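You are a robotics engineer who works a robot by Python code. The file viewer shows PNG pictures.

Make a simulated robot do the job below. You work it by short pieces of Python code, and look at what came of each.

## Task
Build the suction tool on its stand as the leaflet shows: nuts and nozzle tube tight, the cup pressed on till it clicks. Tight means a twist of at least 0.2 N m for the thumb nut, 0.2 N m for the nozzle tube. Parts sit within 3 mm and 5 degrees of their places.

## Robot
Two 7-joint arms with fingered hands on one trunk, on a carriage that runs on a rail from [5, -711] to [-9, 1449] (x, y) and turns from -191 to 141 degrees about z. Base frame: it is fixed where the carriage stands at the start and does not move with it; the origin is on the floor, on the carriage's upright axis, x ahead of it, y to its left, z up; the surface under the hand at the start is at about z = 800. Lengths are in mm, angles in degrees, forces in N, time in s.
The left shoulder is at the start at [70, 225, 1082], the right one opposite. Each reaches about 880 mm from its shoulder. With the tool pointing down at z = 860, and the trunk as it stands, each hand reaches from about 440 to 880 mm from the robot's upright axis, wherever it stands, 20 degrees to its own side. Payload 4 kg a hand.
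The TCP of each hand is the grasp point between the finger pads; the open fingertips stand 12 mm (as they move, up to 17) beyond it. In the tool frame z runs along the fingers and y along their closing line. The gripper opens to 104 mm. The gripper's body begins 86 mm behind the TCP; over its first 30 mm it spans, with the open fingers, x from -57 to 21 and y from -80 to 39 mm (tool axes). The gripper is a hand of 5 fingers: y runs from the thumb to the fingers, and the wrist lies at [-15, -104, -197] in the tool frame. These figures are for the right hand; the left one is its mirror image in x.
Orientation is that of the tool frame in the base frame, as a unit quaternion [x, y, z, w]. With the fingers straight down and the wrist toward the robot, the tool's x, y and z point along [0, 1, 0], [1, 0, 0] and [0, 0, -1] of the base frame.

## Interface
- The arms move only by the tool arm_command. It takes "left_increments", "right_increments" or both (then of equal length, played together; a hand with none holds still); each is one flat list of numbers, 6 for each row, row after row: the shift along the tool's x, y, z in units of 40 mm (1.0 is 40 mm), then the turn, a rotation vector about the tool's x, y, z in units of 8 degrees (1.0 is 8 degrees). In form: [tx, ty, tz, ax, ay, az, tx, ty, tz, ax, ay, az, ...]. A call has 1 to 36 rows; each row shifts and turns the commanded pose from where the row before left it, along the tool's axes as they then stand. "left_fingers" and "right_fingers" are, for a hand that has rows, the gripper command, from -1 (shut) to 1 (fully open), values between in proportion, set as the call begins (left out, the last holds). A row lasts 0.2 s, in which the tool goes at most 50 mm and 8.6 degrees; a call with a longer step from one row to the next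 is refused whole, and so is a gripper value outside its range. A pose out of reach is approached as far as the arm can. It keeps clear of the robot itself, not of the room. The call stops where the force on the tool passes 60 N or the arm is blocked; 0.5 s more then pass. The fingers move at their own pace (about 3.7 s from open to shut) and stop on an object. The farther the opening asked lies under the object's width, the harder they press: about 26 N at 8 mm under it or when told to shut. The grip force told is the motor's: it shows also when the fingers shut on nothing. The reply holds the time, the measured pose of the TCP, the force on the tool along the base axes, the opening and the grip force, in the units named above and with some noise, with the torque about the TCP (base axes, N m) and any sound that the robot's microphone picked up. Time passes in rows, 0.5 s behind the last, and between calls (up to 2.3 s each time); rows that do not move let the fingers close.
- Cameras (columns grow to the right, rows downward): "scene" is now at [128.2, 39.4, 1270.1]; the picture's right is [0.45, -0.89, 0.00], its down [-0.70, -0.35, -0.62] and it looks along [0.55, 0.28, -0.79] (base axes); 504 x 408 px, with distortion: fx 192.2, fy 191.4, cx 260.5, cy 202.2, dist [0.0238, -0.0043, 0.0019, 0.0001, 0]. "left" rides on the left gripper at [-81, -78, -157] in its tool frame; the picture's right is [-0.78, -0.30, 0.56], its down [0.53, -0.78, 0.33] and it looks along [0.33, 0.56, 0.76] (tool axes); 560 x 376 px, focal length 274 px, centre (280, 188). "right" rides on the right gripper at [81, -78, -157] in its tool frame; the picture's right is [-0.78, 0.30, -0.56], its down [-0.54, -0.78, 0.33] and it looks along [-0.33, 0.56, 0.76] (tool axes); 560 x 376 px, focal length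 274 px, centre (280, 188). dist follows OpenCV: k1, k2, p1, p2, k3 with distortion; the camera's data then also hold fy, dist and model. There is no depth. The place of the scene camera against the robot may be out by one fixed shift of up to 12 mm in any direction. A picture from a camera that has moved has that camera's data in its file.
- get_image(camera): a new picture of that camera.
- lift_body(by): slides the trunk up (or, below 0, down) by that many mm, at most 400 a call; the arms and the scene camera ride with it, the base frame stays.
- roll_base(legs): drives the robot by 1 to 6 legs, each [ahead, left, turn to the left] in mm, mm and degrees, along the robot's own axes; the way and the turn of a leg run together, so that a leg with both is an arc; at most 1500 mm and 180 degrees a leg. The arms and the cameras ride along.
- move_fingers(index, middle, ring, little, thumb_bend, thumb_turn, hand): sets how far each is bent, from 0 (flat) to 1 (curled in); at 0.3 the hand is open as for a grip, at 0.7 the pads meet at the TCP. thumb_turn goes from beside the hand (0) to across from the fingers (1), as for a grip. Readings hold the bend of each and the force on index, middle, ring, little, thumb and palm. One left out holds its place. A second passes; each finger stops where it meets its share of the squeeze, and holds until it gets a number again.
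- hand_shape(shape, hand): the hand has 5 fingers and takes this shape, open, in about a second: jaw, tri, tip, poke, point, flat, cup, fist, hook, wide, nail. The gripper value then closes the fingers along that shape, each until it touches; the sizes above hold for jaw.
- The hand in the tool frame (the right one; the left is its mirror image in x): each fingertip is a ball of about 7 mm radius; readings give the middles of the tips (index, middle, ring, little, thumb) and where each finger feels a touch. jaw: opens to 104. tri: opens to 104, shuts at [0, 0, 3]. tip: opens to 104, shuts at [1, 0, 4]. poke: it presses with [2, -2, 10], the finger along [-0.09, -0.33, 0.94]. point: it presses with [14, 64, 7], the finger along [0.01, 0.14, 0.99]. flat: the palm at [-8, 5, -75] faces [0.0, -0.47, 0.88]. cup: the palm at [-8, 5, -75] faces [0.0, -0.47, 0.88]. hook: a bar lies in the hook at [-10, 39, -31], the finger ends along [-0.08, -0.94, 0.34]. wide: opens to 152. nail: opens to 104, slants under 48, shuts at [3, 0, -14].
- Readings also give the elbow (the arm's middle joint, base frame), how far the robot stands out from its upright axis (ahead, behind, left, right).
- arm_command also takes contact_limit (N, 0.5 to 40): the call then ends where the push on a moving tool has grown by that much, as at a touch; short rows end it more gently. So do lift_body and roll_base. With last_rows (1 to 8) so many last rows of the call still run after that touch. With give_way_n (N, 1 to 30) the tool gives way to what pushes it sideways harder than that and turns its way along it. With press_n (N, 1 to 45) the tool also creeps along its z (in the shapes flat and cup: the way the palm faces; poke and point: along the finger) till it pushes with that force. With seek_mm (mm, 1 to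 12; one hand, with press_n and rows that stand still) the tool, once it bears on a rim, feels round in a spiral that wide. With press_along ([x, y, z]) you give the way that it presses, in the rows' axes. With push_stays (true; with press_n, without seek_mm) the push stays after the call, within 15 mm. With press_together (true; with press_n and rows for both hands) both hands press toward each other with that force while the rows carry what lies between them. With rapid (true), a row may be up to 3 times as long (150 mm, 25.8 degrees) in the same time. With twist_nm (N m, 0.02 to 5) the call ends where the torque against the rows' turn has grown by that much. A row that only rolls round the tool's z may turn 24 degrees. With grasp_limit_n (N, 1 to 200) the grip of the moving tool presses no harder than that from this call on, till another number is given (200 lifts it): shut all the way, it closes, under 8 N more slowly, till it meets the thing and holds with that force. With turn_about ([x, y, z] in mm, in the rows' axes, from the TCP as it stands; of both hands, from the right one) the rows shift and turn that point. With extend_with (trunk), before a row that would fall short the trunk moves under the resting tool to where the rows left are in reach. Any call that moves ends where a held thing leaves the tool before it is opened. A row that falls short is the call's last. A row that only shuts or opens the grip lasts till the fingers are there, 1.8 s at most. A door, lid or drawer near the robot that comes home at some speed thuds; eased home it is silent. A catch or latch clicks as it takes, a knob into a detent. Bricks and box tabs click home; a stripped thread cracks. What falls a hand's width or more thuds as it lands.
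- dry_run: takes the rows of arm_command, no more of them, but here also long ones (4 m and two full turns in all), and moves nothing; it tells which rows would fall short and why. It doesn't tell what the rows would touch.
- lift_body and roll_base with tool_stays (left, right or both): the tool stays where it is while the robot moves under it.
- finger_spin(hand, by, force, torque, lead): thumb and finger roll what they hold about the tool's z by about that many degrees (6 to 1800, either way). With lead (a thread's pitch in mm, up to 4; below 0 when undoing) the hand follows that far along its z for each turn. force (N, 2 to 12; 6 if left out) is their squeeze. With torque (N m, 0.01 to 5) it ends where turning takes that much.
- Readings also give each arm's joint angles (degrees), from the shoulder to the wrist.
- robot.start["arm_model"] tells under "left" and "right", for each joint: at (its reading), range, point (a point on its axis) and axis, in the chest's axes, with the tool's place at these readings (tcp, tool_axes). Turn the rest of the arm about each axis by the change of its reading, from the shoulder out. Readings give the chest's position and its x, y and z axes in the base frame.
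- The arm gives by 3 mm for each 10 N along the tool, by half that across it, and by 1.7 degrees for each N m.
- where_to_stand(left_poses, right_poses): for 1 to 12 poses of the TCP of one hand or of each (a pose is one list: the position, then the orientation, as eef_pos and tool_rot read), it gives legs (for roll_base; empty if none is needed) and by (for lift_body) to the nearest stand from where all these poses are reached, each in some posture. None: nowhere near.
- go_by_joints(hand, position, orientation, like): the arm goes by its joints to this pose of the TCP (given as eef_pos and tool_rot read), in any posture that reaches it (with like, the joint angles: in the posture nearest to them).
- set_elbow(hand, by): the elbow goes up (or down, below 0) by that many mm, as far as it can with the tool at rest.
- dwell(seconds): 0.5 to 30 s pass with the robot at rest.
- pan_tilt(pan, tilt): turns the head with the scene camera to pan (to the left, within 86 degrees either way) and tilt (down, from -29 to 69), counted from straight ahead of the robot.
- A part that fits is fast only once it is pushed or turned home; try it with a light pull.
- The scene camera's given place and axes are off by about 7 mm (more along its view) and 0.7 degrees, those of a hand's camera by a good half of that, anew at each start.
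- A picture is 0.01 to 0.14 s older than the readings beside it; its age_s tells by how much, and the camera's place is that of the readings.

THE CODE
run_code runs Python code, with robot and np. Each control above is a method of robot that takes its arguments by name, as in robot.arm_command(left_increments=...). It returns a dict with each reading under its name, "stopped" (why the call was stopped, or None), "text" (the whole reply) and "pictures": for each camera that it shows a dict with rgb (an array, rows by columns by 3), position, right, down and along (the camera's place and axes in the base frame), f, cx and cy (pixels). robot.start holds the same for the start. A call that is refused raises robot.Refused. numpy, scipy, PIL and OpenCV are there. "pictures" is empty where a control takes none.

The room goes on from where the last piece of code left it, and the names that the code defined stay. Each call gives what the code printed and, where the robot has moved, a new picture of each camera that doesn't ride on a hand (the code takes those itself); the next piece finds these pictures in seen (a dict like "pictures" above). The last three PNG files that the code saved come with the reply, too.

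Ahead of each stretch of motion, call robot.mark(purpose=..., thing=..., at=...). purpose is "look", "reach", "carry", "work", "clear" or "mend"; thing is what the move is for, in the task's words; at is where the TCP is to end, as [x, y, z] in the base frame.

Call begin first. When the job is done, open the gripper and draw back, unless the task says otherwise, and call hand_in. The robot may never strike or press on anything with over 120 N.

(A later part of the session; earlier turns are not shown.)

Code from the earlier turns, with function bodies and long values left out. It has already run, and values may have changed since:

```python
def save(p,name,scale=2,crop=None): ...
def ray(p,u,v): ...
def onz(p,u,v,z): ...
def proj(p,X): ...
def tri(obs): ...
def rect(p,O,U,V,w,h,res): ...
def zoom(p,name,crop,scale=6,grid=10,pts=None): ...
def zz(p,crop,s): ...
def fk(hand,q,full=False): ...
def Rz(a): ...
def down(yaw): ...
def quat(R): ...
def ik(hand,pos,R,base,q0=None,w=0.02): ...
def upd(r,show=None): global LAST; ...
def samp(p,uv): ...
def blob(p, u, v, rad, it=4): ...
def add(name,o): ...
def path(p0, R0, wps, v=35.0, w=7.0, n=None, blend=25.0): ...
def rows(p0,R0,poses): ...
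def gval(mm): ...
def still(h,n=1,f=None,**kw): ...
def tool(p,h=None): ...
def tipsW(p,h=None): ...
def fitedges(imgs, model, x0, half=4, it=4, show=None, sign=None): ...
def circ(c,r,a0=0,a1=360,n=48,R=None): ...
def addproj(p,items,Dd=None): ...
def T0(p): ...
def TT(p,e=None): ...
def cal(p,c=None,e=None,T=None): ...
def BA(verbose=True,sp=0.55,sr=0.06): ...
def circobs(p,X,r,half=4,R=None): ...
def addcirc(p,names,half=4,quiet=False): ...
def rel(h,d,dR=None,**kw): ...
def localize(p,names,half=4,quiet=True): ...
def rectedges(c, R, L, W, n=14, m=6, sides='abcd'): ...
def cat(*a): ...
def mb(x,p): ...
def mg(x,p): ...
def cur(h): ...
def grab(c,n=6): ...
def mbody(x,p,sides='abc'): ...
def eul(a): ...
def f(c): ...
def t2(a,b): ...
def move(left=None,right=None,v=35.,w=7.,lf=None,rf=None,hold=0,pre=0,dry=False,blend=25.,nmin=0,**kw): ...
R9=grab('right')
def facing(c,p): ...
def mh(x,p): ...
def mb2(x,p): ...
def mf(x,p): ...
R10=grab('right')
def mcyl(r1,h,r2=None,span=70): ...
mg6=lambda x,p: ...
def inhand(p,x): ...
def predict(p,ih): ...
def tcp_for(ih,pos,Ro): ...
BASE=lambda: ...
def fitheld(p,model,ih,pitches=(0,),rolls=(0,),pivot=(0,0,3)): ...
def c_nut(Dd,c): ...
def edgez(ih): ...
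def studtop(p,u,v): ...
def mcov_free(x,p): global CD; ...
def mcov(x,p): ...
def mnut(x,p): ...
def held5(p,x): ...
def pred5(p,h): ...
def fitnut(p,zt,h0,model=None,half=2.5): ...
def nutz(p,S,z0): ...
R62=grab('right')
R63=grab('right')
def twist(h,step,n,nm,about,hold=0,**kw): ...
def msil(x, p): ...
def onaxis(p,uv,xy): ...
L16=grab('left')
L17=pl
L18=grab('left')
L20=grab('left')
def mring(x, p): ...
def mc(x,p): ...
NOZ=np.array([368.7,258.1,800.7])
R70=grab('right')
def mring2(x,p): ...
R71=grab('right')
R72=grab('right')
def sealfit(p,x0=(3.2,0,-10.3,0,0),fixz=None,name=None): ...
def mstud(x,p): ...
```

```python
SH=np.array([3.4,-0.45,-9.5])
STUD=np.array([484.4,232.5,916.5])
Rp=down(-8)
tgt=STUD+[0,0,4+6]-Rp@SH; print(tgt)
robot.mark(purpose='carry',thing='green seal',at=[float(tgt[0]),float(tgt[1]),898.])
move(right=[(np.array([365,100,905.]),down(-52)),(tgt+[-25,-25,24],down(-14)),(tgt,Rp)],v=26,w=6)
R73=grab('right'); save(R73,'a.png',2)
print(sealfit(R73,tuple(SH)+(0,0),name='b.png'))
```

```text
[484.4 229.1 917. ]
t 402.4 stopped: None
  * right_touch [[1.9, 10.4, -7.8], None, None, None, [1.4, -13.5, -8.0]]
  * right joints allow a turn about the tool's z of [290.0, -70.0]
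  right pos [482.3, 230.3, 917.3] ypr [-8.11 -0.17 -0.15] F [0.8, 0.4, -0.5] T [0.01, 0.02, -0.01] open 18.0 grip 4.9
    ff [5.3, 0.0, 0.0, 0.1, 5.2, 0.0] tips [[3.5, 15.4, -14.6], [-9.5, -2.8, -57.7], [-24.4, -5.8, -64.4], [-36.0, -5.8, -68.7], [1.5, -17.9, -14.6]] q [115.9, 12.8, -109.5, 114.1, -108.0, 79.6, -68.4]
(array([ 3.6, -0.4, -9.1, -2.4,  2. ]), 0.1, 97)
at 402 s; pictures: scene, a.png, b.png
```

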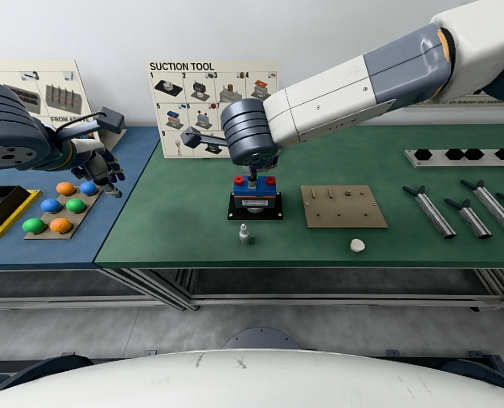

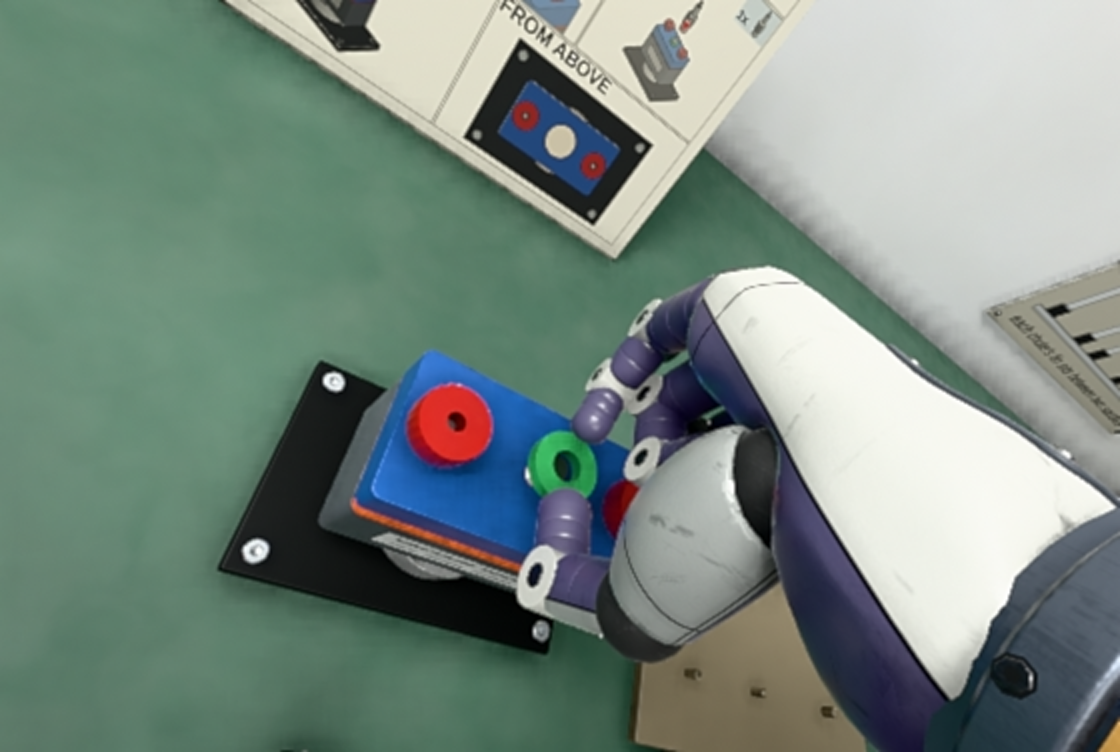

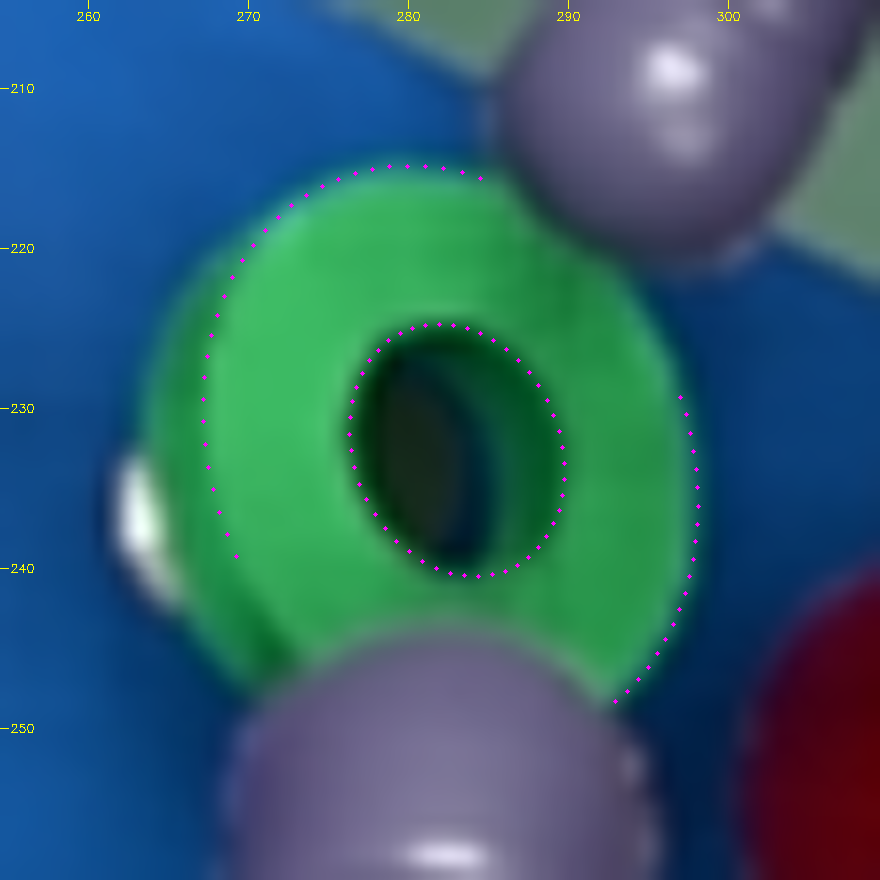

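```python
t,R=localize(R73,['scrFL','scrNL'])
SH=np.array([3.7,-0.55,-9.4])
print('seal top',t+R@SH)
def mn(x,p): return mcyl(12.6,16)([x[0],x[1],917.6,0,0],p)
print('left nut R73',fitedges([cal(R73)],mn,[484.2,273.8],2,4))
for p in (L17,L18): print('L',fitedges([cal(p)],mn,[484.2,273.8],2,4),fitedges([cal(p)],mn,[484.1,191.6],2,4))
def mh(x,p): return circ(np.array([x[0],x[1],x[2]]),x[3])
print('hole',fitedges([cal(R73),cal(L17),cal(L18)],mh,[484.2,273.8,917.6,3],2,4))
def ms(x,p):
    c=np.array([x[0],x[1],x[2]]); a=facing(c,p); P,T=cat(circ(c,x[3]),circ(np.array([x[0],x[1],901.6]),x[4],a-70,a+70,16))
    for s in (-88,88):
        u=np.array([np.cos(np.radians(a+s)),np.sin(np.radians(a+s)),0]); P=np.r_[P,c+u*x[4]-np.linspace(4,13,10)[:,None]*[0,0,1]]; T=np.r_[T,np.tile([0,0,1.],(10,1))]
    return P,T
for ims in ([L17,L18,L20],[L17,L18,L20,R62],[L16,L17,R62,R63]):
    print(fitedges([cal(p) for p in ims],ms,[484.4,232.4,917,4.2,4.8],2,5))
zoom(cal(R73),'a.png',(250,205,310,260),16,pts=np.r_[circ(STUD,4.2)[0],circ(np.r_[STUD[:2],901.6],4.9)[0]])
u,v=proj(cal(R62),STUD).astype(int); zoom(cal(R62),'b.png',(u-20,v-20,u+20,v+20),16,pts=np.r_[circ(STUD,4.2)[0],circ(np.r_[STUD[:2],901.6],4.9)[0]])
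```

```text
loc [('scrFL', 0.2), ('scrNL', 0.1)] E [ 0.19  1.3  -0.07  0.01 -0.    0.  ] TCP [481.8 231.8 918.3] ypr [-8.16 -0.21 -0.09]
seal top [481.7 235.6 927.7]
left nut R73 (array([484.6, 273.2]), 0.2, 60)
L (array([484.1, 273.4]), 0.39, 61) (array([483.3, 192. ]), 0.32, 51)
L (array([484.1, 273. ]), 0.4, 64) (array([483.2, 191.7]), 0.28, 58)
hole (array([484.2, 273.3, 918.1,   2.9]), 0.2, 144)
(array([485.3, 232.5, 916.6,   4.3,   4.8]), 0.29, 204)
(array([485.2, 232.4, 916.8,   4.3,   4.8]), 0.3, 226)
(array([485.1, 232.6, 916.8,   4.3,   4.8]), 0.31, 257)
at 402 s; pictures: a.png, b.png
```

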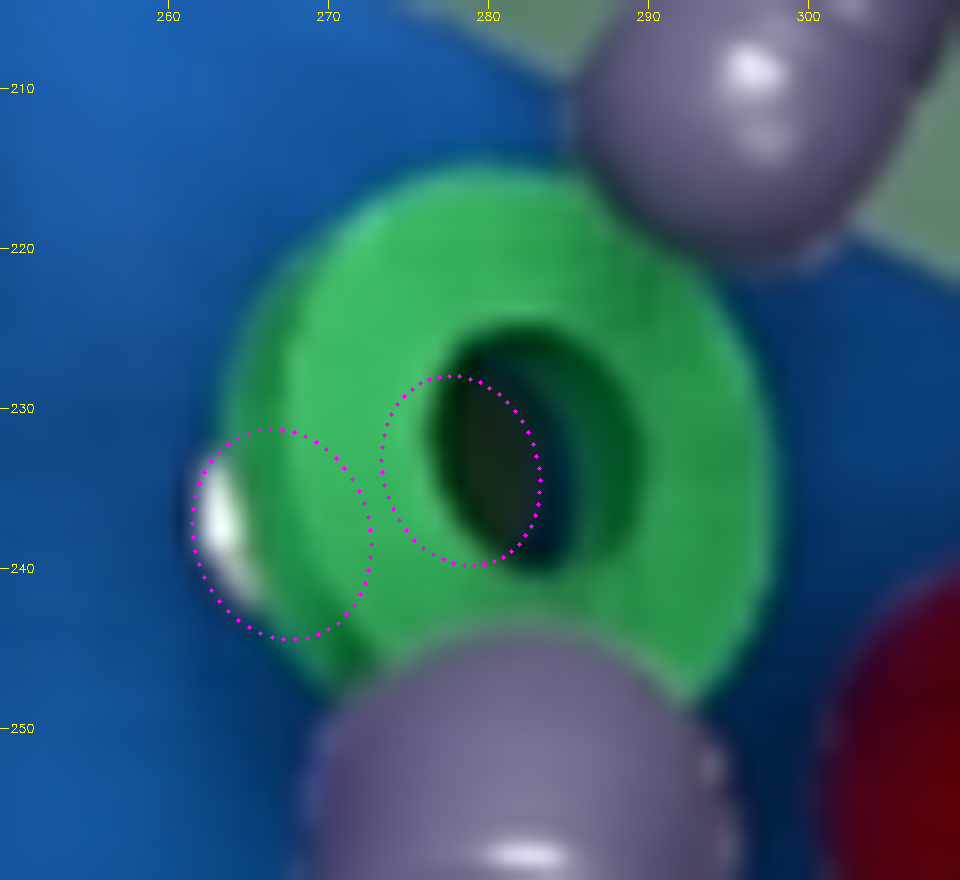

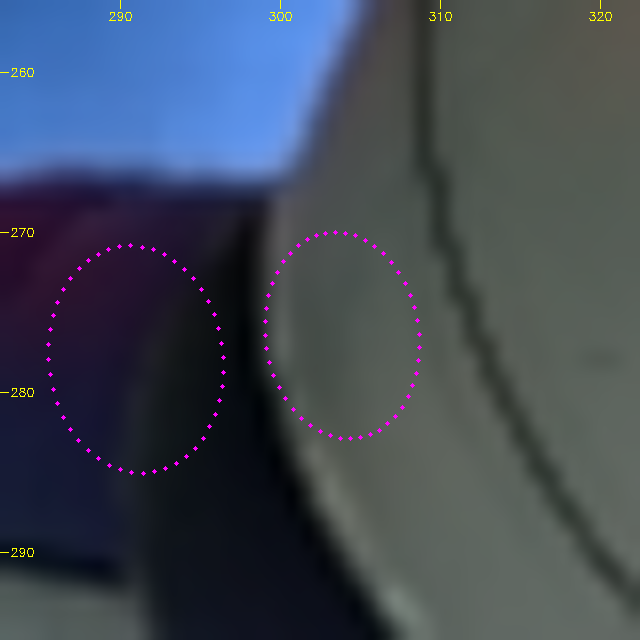

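```python
STUD=np.array([484.8,232.5,916.7])
rel('right',[3.0,-3.1,-4.6],nmin=2,contact_limit=2)
R74=grab('right'); t,R=localize(R74,['scrFL','scrNL']); print('seal top',t+R@SH)
print(sealfit(R74,tuple(SH)+(0,0)))
zoom(cal(R74),'a.png',(250,205,310,260),16,pts=np.r_[circ(STUD,4.2)[0],circ(np.r_[STUD[:2],901.6],4.9)[0]])
```

```text
t 403.3 stopped: None
  * right_touch [[1.7, 10.3, -7.9], None, None, None, [0.0, -13.4, -8.2]]
  * right joints allow a turn about the tool's z of [290.0, -70.0]
  right pos [485.7, 228.1, 914.2] ypr [-8.11 -0.25 -0.06] F [0.7, 0.1, 0.4] T [-0.01, 0.01, 0.01] open 18.0 grip 4.8
    ff [5.3, 0.0, 0.0, 0.0, 5.1, 0.1] tips [[3.5, 15.4, -14.6], [-9.5, -2.8, -57.7], [-24.4, -5.8, -64.4], [-36.0, -5.8, -68.7], [1.5, -17.9, -14.6]] q [115.5, 13.3, -110.0, 114.0, -108.8, 79.0, -68.6]

loc [('scrFL', 0.2), ('scrNL', 0.1)] E [-0.5   0.38 -0.44  0.    0.01  0.01] TCP [485.4 228.3 914.3] ypr [-8.17 -0.24  0.05]
seal top [485.4 232.  923.7]
(array([ 3.7, -0.5, -9.3, -2.3,  1.8]), 0.1, 97)
at 403 s; pictures: scene, a.png
```

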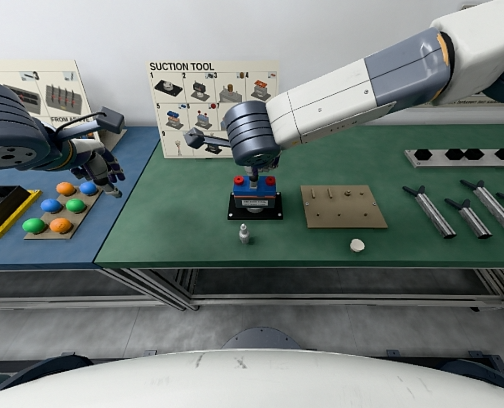

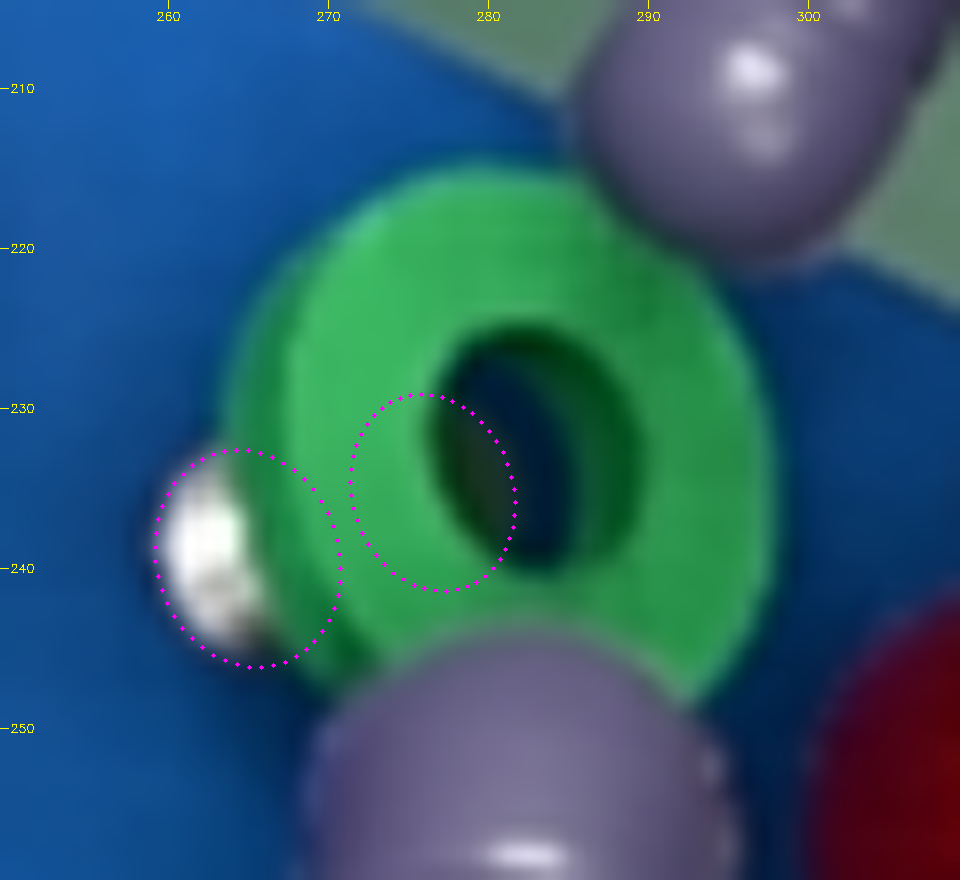

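```python
p,R=cur('right')
move(right=[(p+[-0.3,0.4,-3],R),(p+[-0.4,0.5,-17],R)],v=2.5,blend=1,contact_limit=1.5)
R75=grab('right'); t,R=localize(R75,['scrFL','scrNL']); print('seal top',t+R@SH)
print(sealfit(R75,tuple(SH)+(0,0)))
zoom(cal(R75),'a.png',(250,205,310,260),16,pts=np.r_[circ(STUD,4.2)[0],circ(np.r_[STUD[:2],901.6],4.9)[0]]); zoom(R75,'b.png',(200,140,380,340),5)
```

```text
t 405.1 stopped: stopped in row 7 (right hand): the force on the tool changed by as much as was asked; the commanded pose now lies on the row's line, as far along as the tool got
  * right_touch [[2.2, 10.2, -7.2], None, None, None, [0.7, -11.8, -8.3]]
  * right joints allow a turn about the tool's z of [290.0, -70.0]
  * stopped in row 7 (right hand) the force on the tool changed by as much as was asked; the commanded pose now lies on the row's line, as far along as the tool got
  right pos [485.7, 228.4, 901.2] ypr [-8.19 -0.25 -0.06] F [0.2, 0.1, -0.8] T [0.03, 0.02, -0.02] open 17.0 grip 4.3
    ff [4.5, 0.1, 0.1, 0.1, 4.8, 0.1] tips [[2.7, 15.2, -13.1], [-9.5, -2.8, -57.7], [-24.9, -5.0, -63.4], [-36.0, -5.8, -68.7], [1.5, -17.9, -14.6]] q [114.3, 13.0, -111.0, 114.1, -110.4, 78.7, -67.5]

loc [('scrFL', 0.1), ('scrNL', 0.1)] E [ 0.16  0.15  0.2   0.01 -0.    0.  ] TCP [485.8 228.3 901.4] ypr [-8.18 -0.3   0.05]
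seal top [485.7 232.  910.8]
(array([ 3.8, -0. , -8.5, -2.2,  4. ]), 0.1, 79)
at 405 s; pictures: scene, a.png, b.png
```

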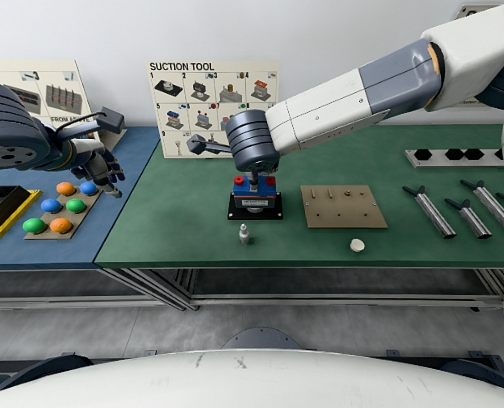

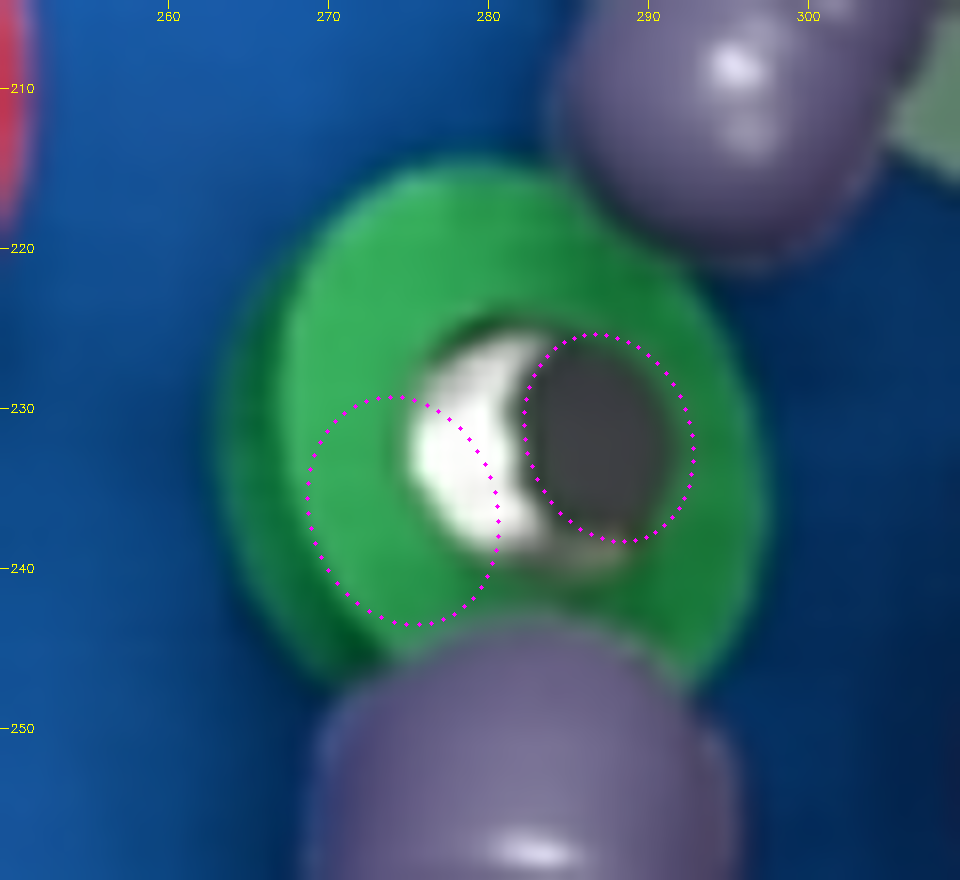

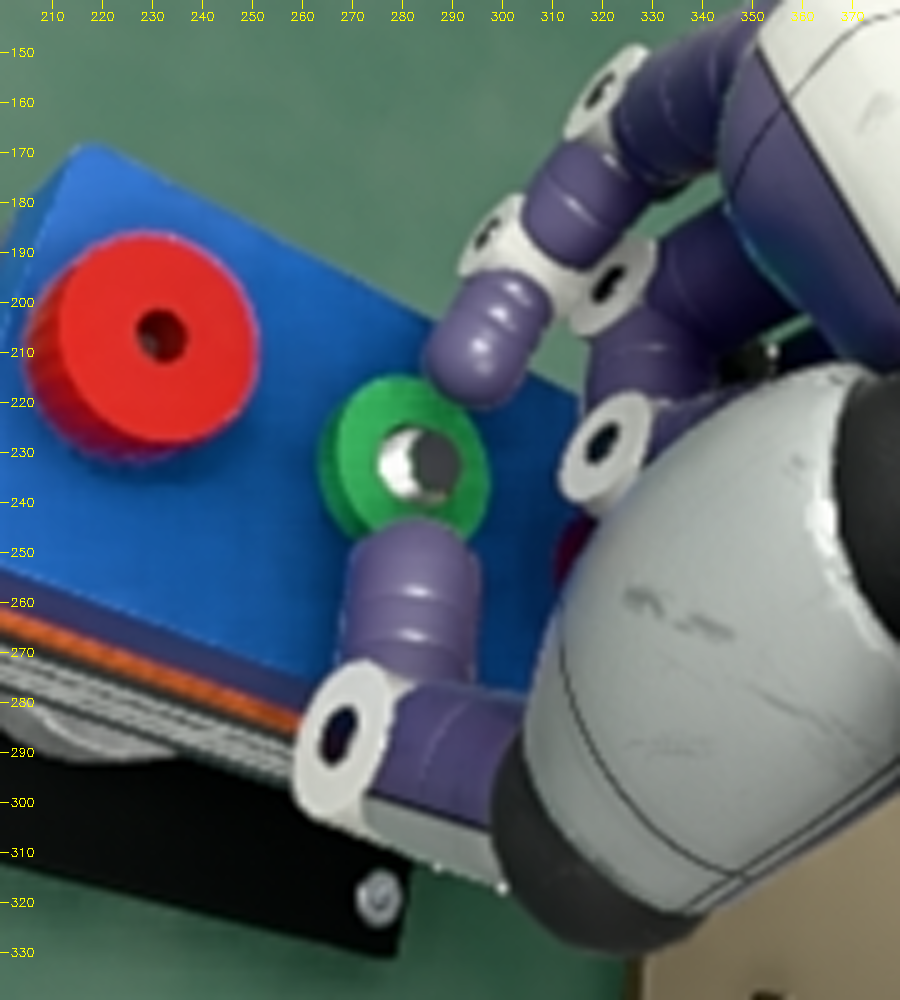

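```python
rel('right',[-0.4,0.4,-4.2],v=2.1,contact_limit=3)
robot.mark(purpose='clear',thing='green seal',at=[484,228,930])
rel('right',[0,0,32],v=16,rf=34,pre=1)
R76=grab('right'); t,R=localize(R76,['scrFL','scrNL'])
zoom(R76,'b.png',(200,160,340,300),6)
print(fitedges([cal(R76)],lambda x,p:circ(np.array([x[0],x[1],905.7]),x[2]),[484.8,233,12.25],3,5))
```

```text
t 406.3 stopped: None
  * right_touch [[2.1, 11.4, -6.8], None, None, None, [0.5, -12.4, -7.7]]
  * right joints allow a turn about the tool's z of [290.0, -70.0]
  right pos [486.0, 228.9, 897.2] ypr [-8.19 -0.25 -0.06] F [0.0, -1.9, 0.3] T [0.02, 0.02, 0.01] open 17.0 grip 5.1
    ff [4.7, 0.1, 0.0, 0.1, 5.2, 0.1] tips [[2.7, 15.2, -13.1], [-9.5, -2.8, -57.7], [-24.9, -5.0, -63.4], [-36.0, -5.8, -68.7], [1.5, -17.9, -14.6]] q [114.0, 12.7, -111.2, 114.1, -110.8, 78.6, -67.2]
t 408.1 stopped: None
  * right joints allow a turn about the tool's z of [290.0, -70.0]
  right pos [483.7, 229.4, 931.1] ypr [-8.19 -0.31  0.18] F [0.2, 0.6, -0.7] T [0.02, 0.01, 0.01] open 33.5 grip 0.1
    ff [0.0, 0.0, 0.0, 0.0, 0.0, 0.0] tips [[2.7, 23.8, -13.9], [-8.4, -4.8, -46.7], [-24.9, -6.5, -55.4], [-37.2, -8.4, -61.6], [2.2, -25.0, -14.9]] q [116.9, 13.7, -108.2, 113.7, -106.7, 80.1, -70.1]

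loc [('scrFL', 0.3), ('scrNL', 0.2)] E [ 0.1   0.09 -0.14  0.    0.    0.01] TCP [484.2 229.6 931.7] ypr [-8.22 -0.34  0.15]
(array([485.7, 232.1,  12.2]), 0.01, 48)
at 408 s; pictures: scene, b.png
```

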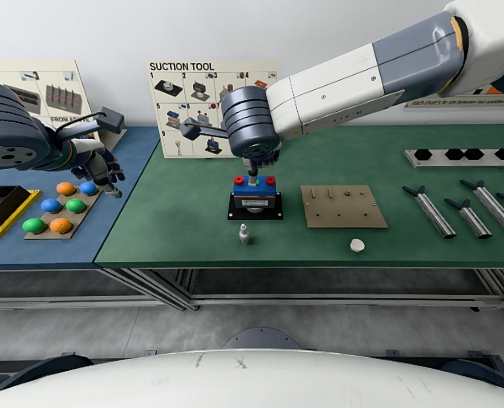

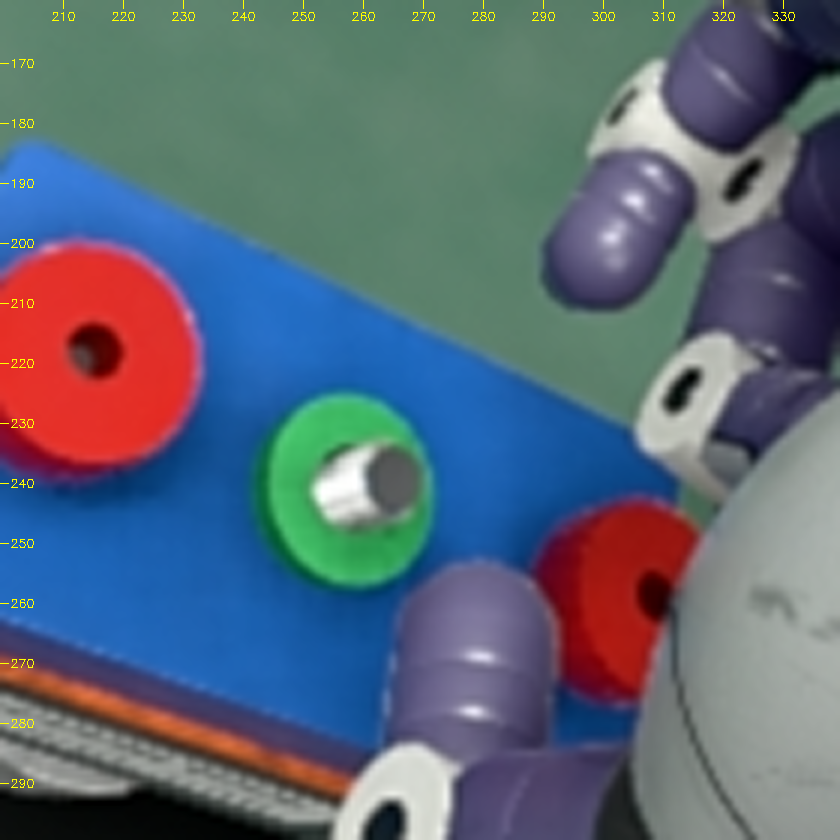

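```python
def mst(x,p): return circ(np.array(x[:3]),x[3] if p['cam']=='right' else x[4])
print(fitedges([cal(p) for p in (R75,R76,L17,L18,L20)],mst,[484.8,232.8,916.7,3.8,4.3],2,5))
robot.mark(purpose='reach',thing='nozzle tube',at=[368.7,257.3,862.5])
upd(robot.hand_shape(shape='tip',hand='right'),'right')
Rn=down(-8)
tgt=np.r_[NOZ[:2],903.]-Rn@[0.8,-0.5,0]
move(right=[(tgt+[30,-6,25],Rn),(tgt,Rn)],dry=True)
move(right=[(tgt+[30,-6,25],Rn),(tgt,Rn)],v=16,rf=34,grasp_limit_n=200)
R77=grab('right'); save(R77,'a.png',2)
```

```text
(array([484.9, 232.8, 916.5,   4.1,   4.2]), 0.3, 210)
t 409.0 stopped: None
  right pos [483.7, 229.3, 930.7] ypr [-8.19 -0.32  0.02] F [0.6, 1.4, 0.3] T [0.02, 0.0, -0.02] open 91.5 grip 0.0
    ff [0.0, 0.0, 0.0, 0.0, 0.0, 0.0] tips [[0.7, 57.2, 2.3], [-8.4, -4.8, -46.7], [-24.9, -6.5, -55.4], [-37.2, -8.4, -61.6], [0.7, -59.4, 2.4]] q [116.9, 13.7, -108.3, 113.7, -106.7, 80.1, -70.1]
5 rows; every row is in reach
t 411.2 stopped: None
  * right joints allow a turn about the tool's z of [310.0, -90.0]
  right pos [370.5, 256.7, 903.8] ypr [-7.7   0.08 -0.09] F [-0.6, 0.1, 0.0] T [0.01, 0.01, 0.01] open 31.9 grip 0.0
    ff [0.0, 0.1, 0.0, 0.1, 0.0, 0.0] tips [[0.2, 23.5, 4.6], [-8.4, -4.8, -46.7], [-24.9, -6.5, -55.4], [-36.1, -8.4, -61.3], [-0.2, -24.4, 2.7]] q [117.3, 3.7, -105.1, 127.0, -104.4, 87.0, -48.7]
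at 411 s; pictures: scene, a.png
```

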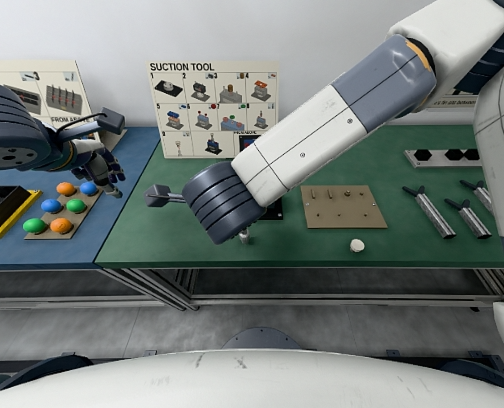

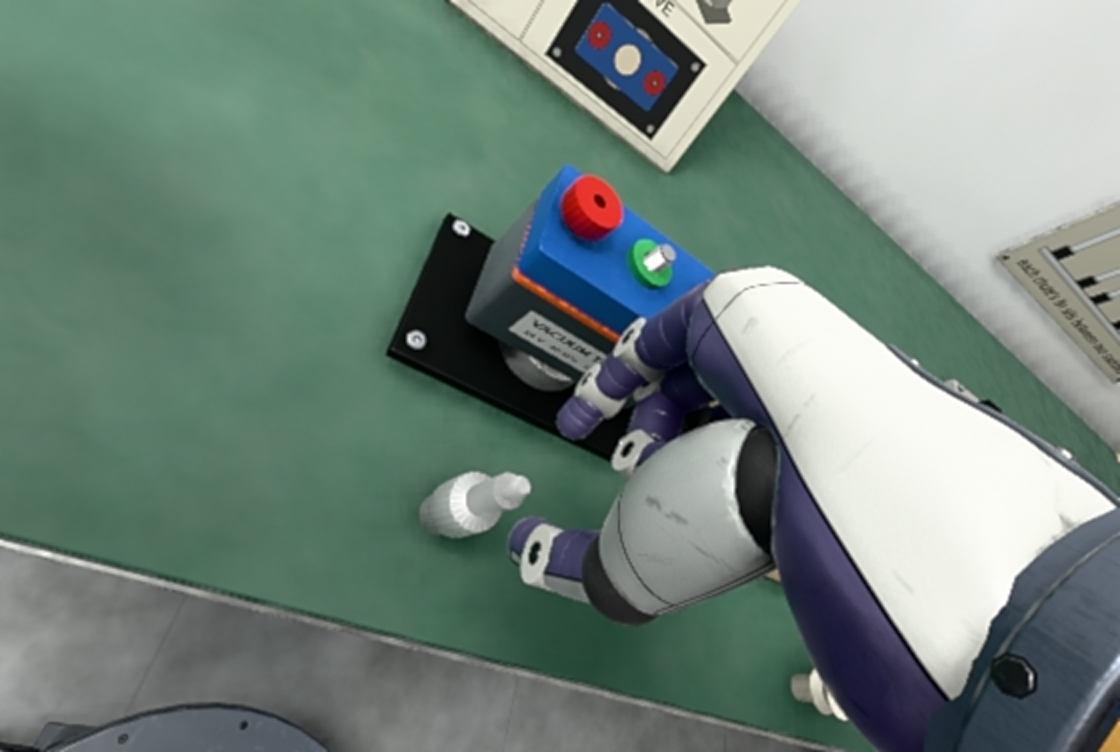

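```python
t,R=localize(R77,['scrFL','scrNL'])
ims=[cal(R77),cal(R9),cal(R10)]
for z,r in ((883,3.2),(872,7.5),(842.5,13)):
    print(fitedges(ims[1:],lambda x,p:circ(np.array([368.7,x[2],x[0]]),x[1],facing(NOZ,p)-110,facing(NOZ,p)+110,40),[z,r,258.1],3,5))
print(tri([(cal(R77),261.3,243),(cal(R9),139,183.3),(cal(R10),151,149.5)]))
pts=np.vstack([circ(np.array([368.7,258.1,z]),r)[0] for z,r in ((883,3.2),(872,7.5),(842.5,13),(818,13),(800.7,10))])
zoom(cal(R77),'a.png',(200,222,275,282),14,pts=pts); zoom(R77,'b.png',(200,222,275,282),14)
```

```text
loc [('scrFL', 0.1), ('scrNL', 0.2)] E [-0.24 -0.18 -0.04 -0.    0.    0.01] TCP [369.6 256.4 904.8] ypr [-7.74  0.09  0.06]
(array([883.3,   3.2, 258. ]), 0.29, 75)
(array([871.6,   7. , 257.7]), 0.29, 79)
(array([843.6,  12.7, 257.9]), 0.35, 75)
(array([369. , 257.9, 882.2]), [0.1, 0.2, 0.2])
at 411 s; pictures: a.png, b.png
```

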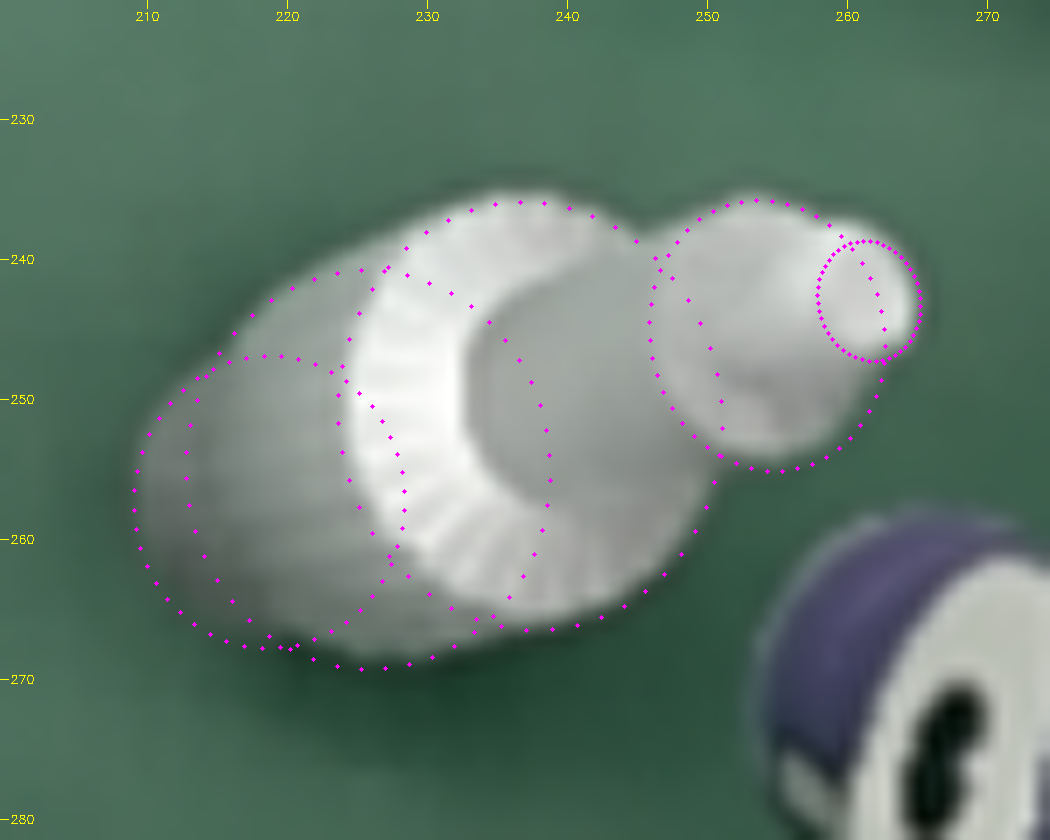

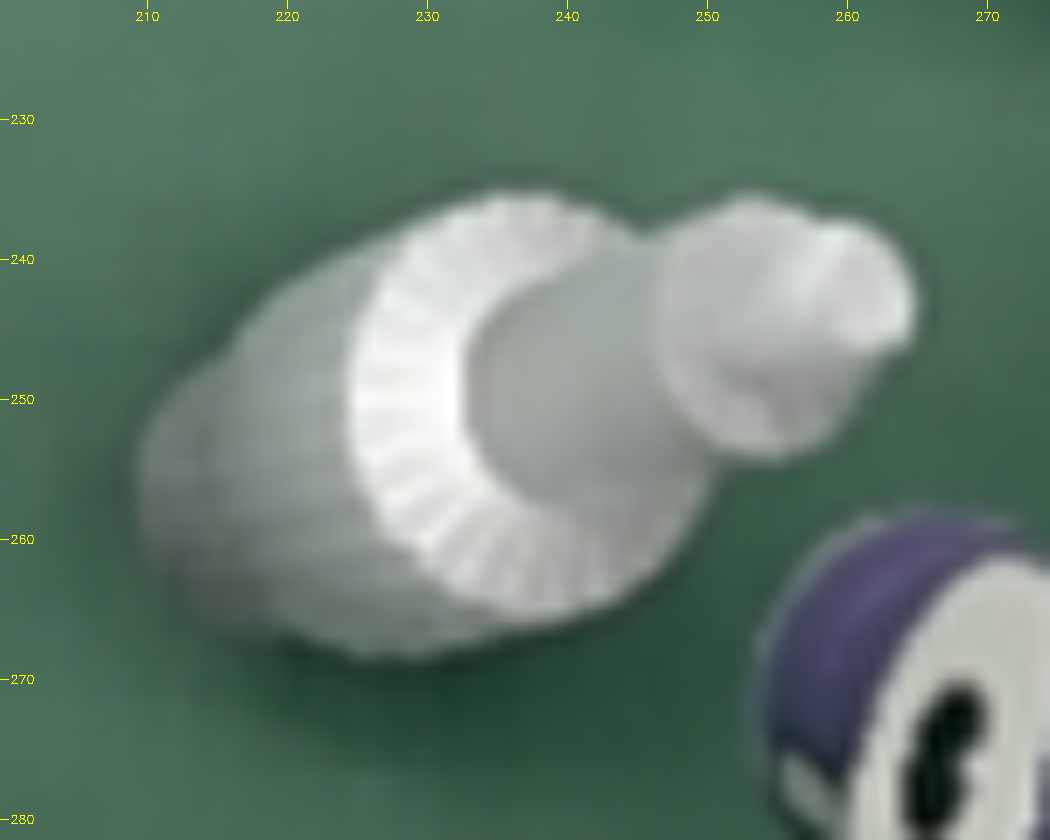

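```python
NOZ=np.array([369.2,257.9,800.7])
tgt=np.r_[NOZ[:2],863.]-Rn@[0.5,-0.4,0]
move(right=[(tgt+[0,0,22],Rn),(tgt,Rn)],v=14,blend=5)
R78=grab('right'); t,R=localize(R78,['scrFL','scrNL']); print('nozzle in tool',R.T@(NOZ-t))
def mnoz(b,Rr,p):
    # b: bottom centre, Rr: axes
    a=facing(b,p); L=[circ(b+Rr@[0,0,42.3],12.7,a-100,a+100,30,R=Rr),circ(b+Rr@[0,0,0],9.8,a-75,a+75,24,R=Rr)]
    P,T=cat(*L)
    for r,z0,z1 in ((12.7,20,40),(7.1,62,70),(4.2,77,80)):
        for s in (-86,86):
            u=Rr@[np.cos(np.radians(a+s)),np.sin(np.radians(a+s)),0]; n=8
            P=np.r_[P,b+u*r+np.linspace(z0,z1,n)[:,None]*Rr[:,2]]; T=np.r_[T,np.tile(Rr[:,2],(n,1))]
    P2,T2=circ(b+Rr@[0,0,81.8],3.2,a+110,a+250,12,R=Rr)
    return np.r_[P,P2],np.r_[T,T2]
zoom(cal(R78),'a.png',(215,190,325,290),9,pts=mnoz(NOZ,np.eye(3),cal(R78))[0])
print(fitedges([cal(R77),cal(R78)],lambda x,p:mnoz(np.r_[x,800.7],np.eye(3),p),NOZ[:2],2,4))
```

```text
t 412.4 stopped: None
  * right joints allow a turn about the tool's z of [300.0, -80.0]
  right pos [368.7, 257.7, 862.1] ypr [-7.7   0.16 -0.01] F [0.0, 0.6, 0.3] T [-0.01, -0.02, 0.0] open 31.9 grip 0.0
    ff [0.0, 0.0, 0.0, 0.0, 0.1, 0.0] tips [[0.2, 23.5, 4.6], [-8.4, -4.8, -46.7], [-24.9, -6.5, -55.4], [-36.1, -8.4, -61.3], [-0.2, -24.4, 2.7]] q [113.0, 1.0, -110.3, 126.6, -110.5, 85.7, -44.7]

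loc [('scrFL', 0.1), ('scrNL', 0.0)] E [-0.08  0.75 -0.13  0.    0.    0.01] TCP [368.9 257.7 862.8] ypr [-7.72  0.16  0.04]
nozzle in tool [ 0.2  0.4 62.1]
(array([368.9, 258.2]), 0.3, 207)
at 412 s; pictures: scene, a.png
```

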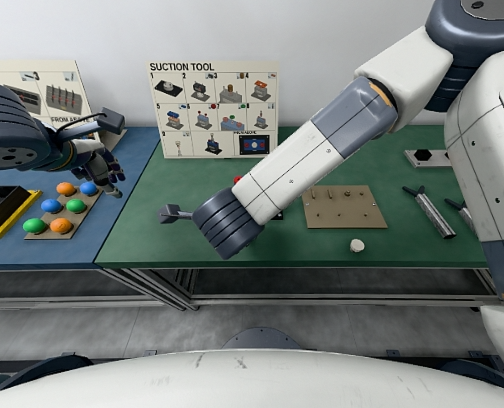

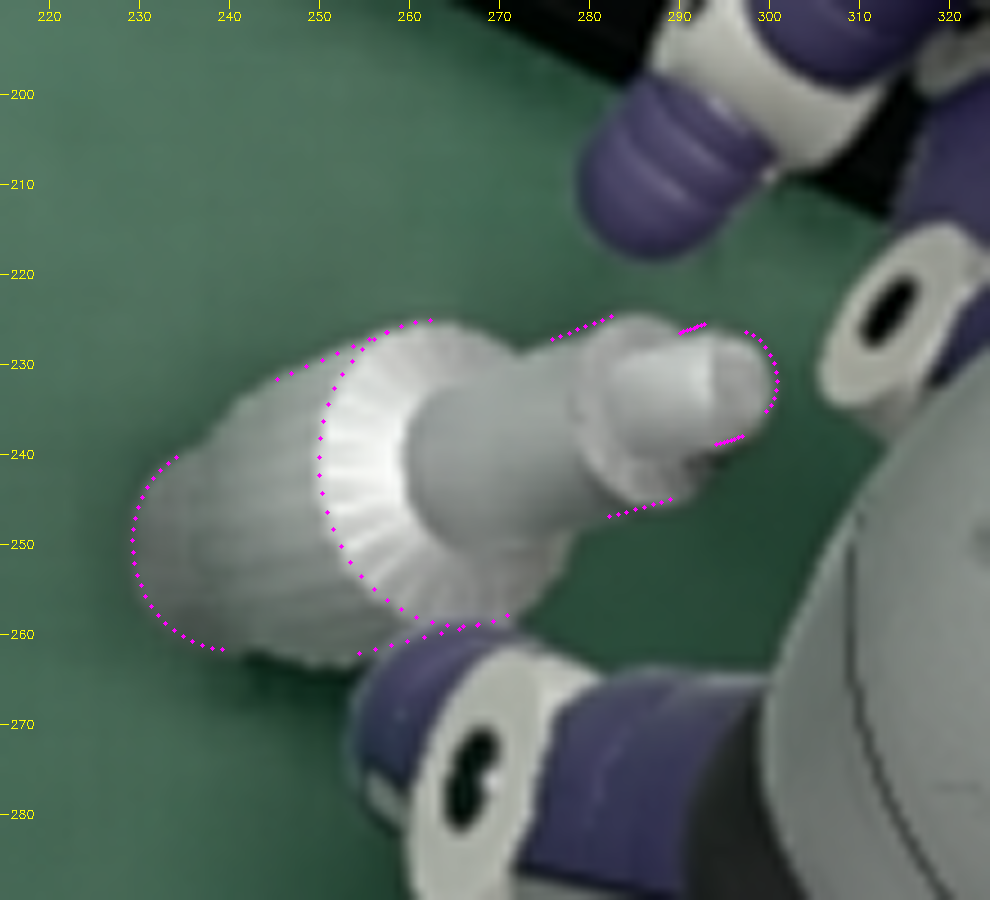

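```python
still('right',2,f=0,grasp_limit_n=7.9)
R79=grab('right')
def nozfit(p,x0=(0.4,0.2,0,0),zb=62.1,name=None,freez=False):
    t,R=TT(p); q=cal(p)
    def pose(x):
        Rt=eul([0,x[2],x[3]])   # tilt in tool frame about the grip
        g=np.array([x[0],x[1],3.6]); b=g+Rt@[0,0,(x[4] if freez else zb)-3.6]
        ax=-(R@Rt[:,2]); e1=np.array([1.,0,0])-ax*ax[0]; e1/=np.linalg.norm(e1)
        return t+R@b,np.c_[e1,np.cross(ax,e1),ax],b
    x0=list(x0)+([zb] if freez else [])
    P0,_=mnoz(*pose(x0)[:2],q); uv=proj(q,P0)
    tp=proj(q,np.array(p['r']['right_fingertips'])[[0,4]]@R.T+t)
    keep=(np.linalg.norm(uv-tp[0],axis=1)>12)&(np.linalg.norm(uv-tp[1],axis=1)>15)
    def m(x,_):
        P,T=mnoz(*pose(x)[:2],q); return P[keep],T[keep]
    r=fitedges([q],m,x0,2.5,5)
    if name: zoom(q,name,(215,190,325,290),9,pts=m(r[0],q)[0])
    b,A,bt=pose(r[0]); print('fit',r,'bottom tool',bt,'world',b,'axis',np.degrees(A[:2,2]))
    return b,A,bt
nozfit(R78); nozfit(R79,name='a.png');
```

```text
t 414.4 stopped: None
  * left_mean force [-0.09, 0.15, -0.06]
  * right_mean force [-0.09, 0.1, 0.03]
  * right_touch [[0.8, 8.2, 2.8], None, None, None, [0.4, -5.5, 3.4]]
  * right joints allow a turn about the tool's z of [300.0, -80.0]
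  right pos [368.9, 257.7, 862.0] ypr [-7.7   0.16 -0.01] F [0.0, 0.2, 0.2] T [-0.03, 0.03, -0.01] open 9.8 grip 8.2
    ff [6.8, 0.0, 0.0, 0.0, 6.8, 0.1] tips [[1.1, 13.3, 4.4], [-7.8, -3.2, -54.5], [-25.6, -6.6, -62.2], [-35.6, -8.6, -68.3], [0.3, -11.3, 4.0]] q [113.0, 1.0, -110.3, 126.6, -110.5, 85.7, -44.7]
fit (array([ 0.4, -0.3, -0. , -0.5]), 0.19, 97) bottom tool [ 0.3  0.1 62.1] world [369.  258.1 800.7] axis [-0.3  0. ]
fit (array([0.4, 2.3, 0.1, 2.2]), 0.19, 78) bottom tool [ 0.6  0.1 62.1] world [369.2 257.6 800.7] axis [ 2.3 -0.5]
at 414 s; pictures: scene, a.png
```

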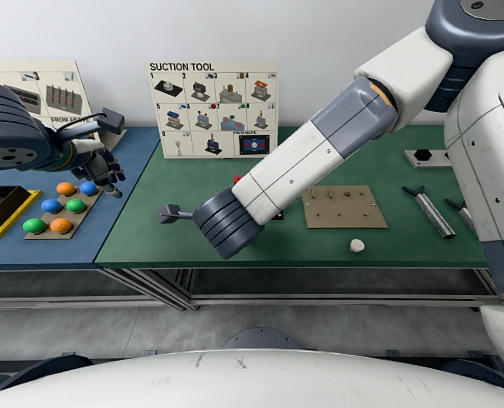

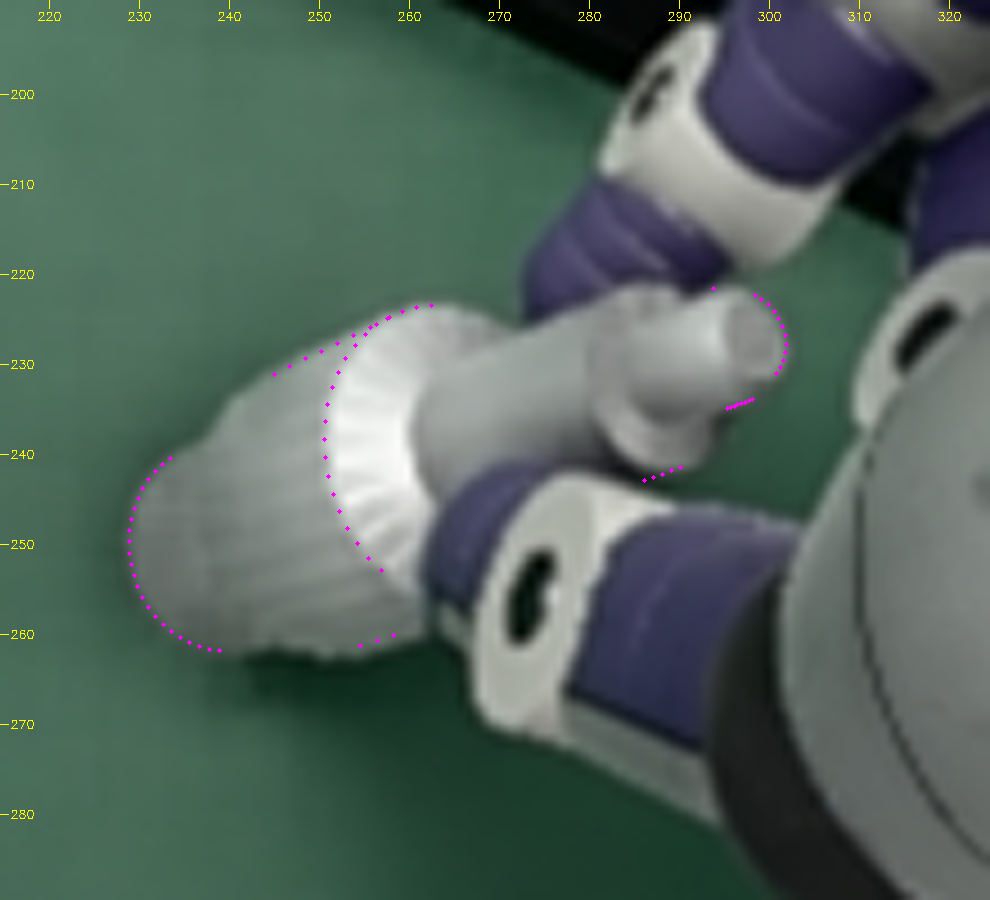

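```python
STUD=np.array([484.9,232.8,916.6])
robot.mark(purpose='carry',thing='nozzle tube',at=[484.9,232.3,973])
p,R=cur('right')
tgt=np.array([484.5,232.3,986.])
move(right=[(p+[0,0,40],Rn),(np.array([400,249,985.]),Rn),(np.array([455,236,999.]),Rn),(tgt,Rn)],v=18)
R80=grab('right'); save(R80,'b.png',2); t,R=localize(R80,['scrFL','scrNL']); nozfit(R80,(0.4,2.3,0,2.2),name='a.png');
```

```text
t 417.6 stopped: None
  * right_touch [[1.5, 7.8, 3.8], None, None, None, [-0.3, -5.2, 2.9]]
  * right joints allow a turn about the tool's z of [300.0, -70.0]
  right pos [485.2, 231.5, 984.3] ypr [-8.11 -0.25 -0.06] F [-0.9, -0.9, -0.7] T [-0.01, 0.01, 0.04] open 10.4 grip 7.8
    ff [7.1, 0.1, 0.0, 0.0, 7.2, 0.0] tips [[1.1, 13.3, 4.4], [-8.6, -1.6, -59.1], [-25.5, -3.9, -66.0], [-36.6, -5.8, -71.2], [0.3, -11.3, 4.0]] q [120.0, 14.9, -102.7, 111.1, -100.9, 83.7, -75.8]

loc [('scrFL', 0.1), ('scrNL', 0.1)] E [-0.35  1.5  -0.05  0.02  0.01  0.01] TCP [485.5 232.6 983.9] ypr [-8.13 -0.2  -0.04]
fit (array([0.8, 2.6, 0.2, 3.6]), 0.2, 73) bottom tool [ 1.  -1.1 62. ] world [484.7 233.6 921.9] axis [ 3.4 -0.7]
at 418 s; pictures: scene, b.png, a.png
```

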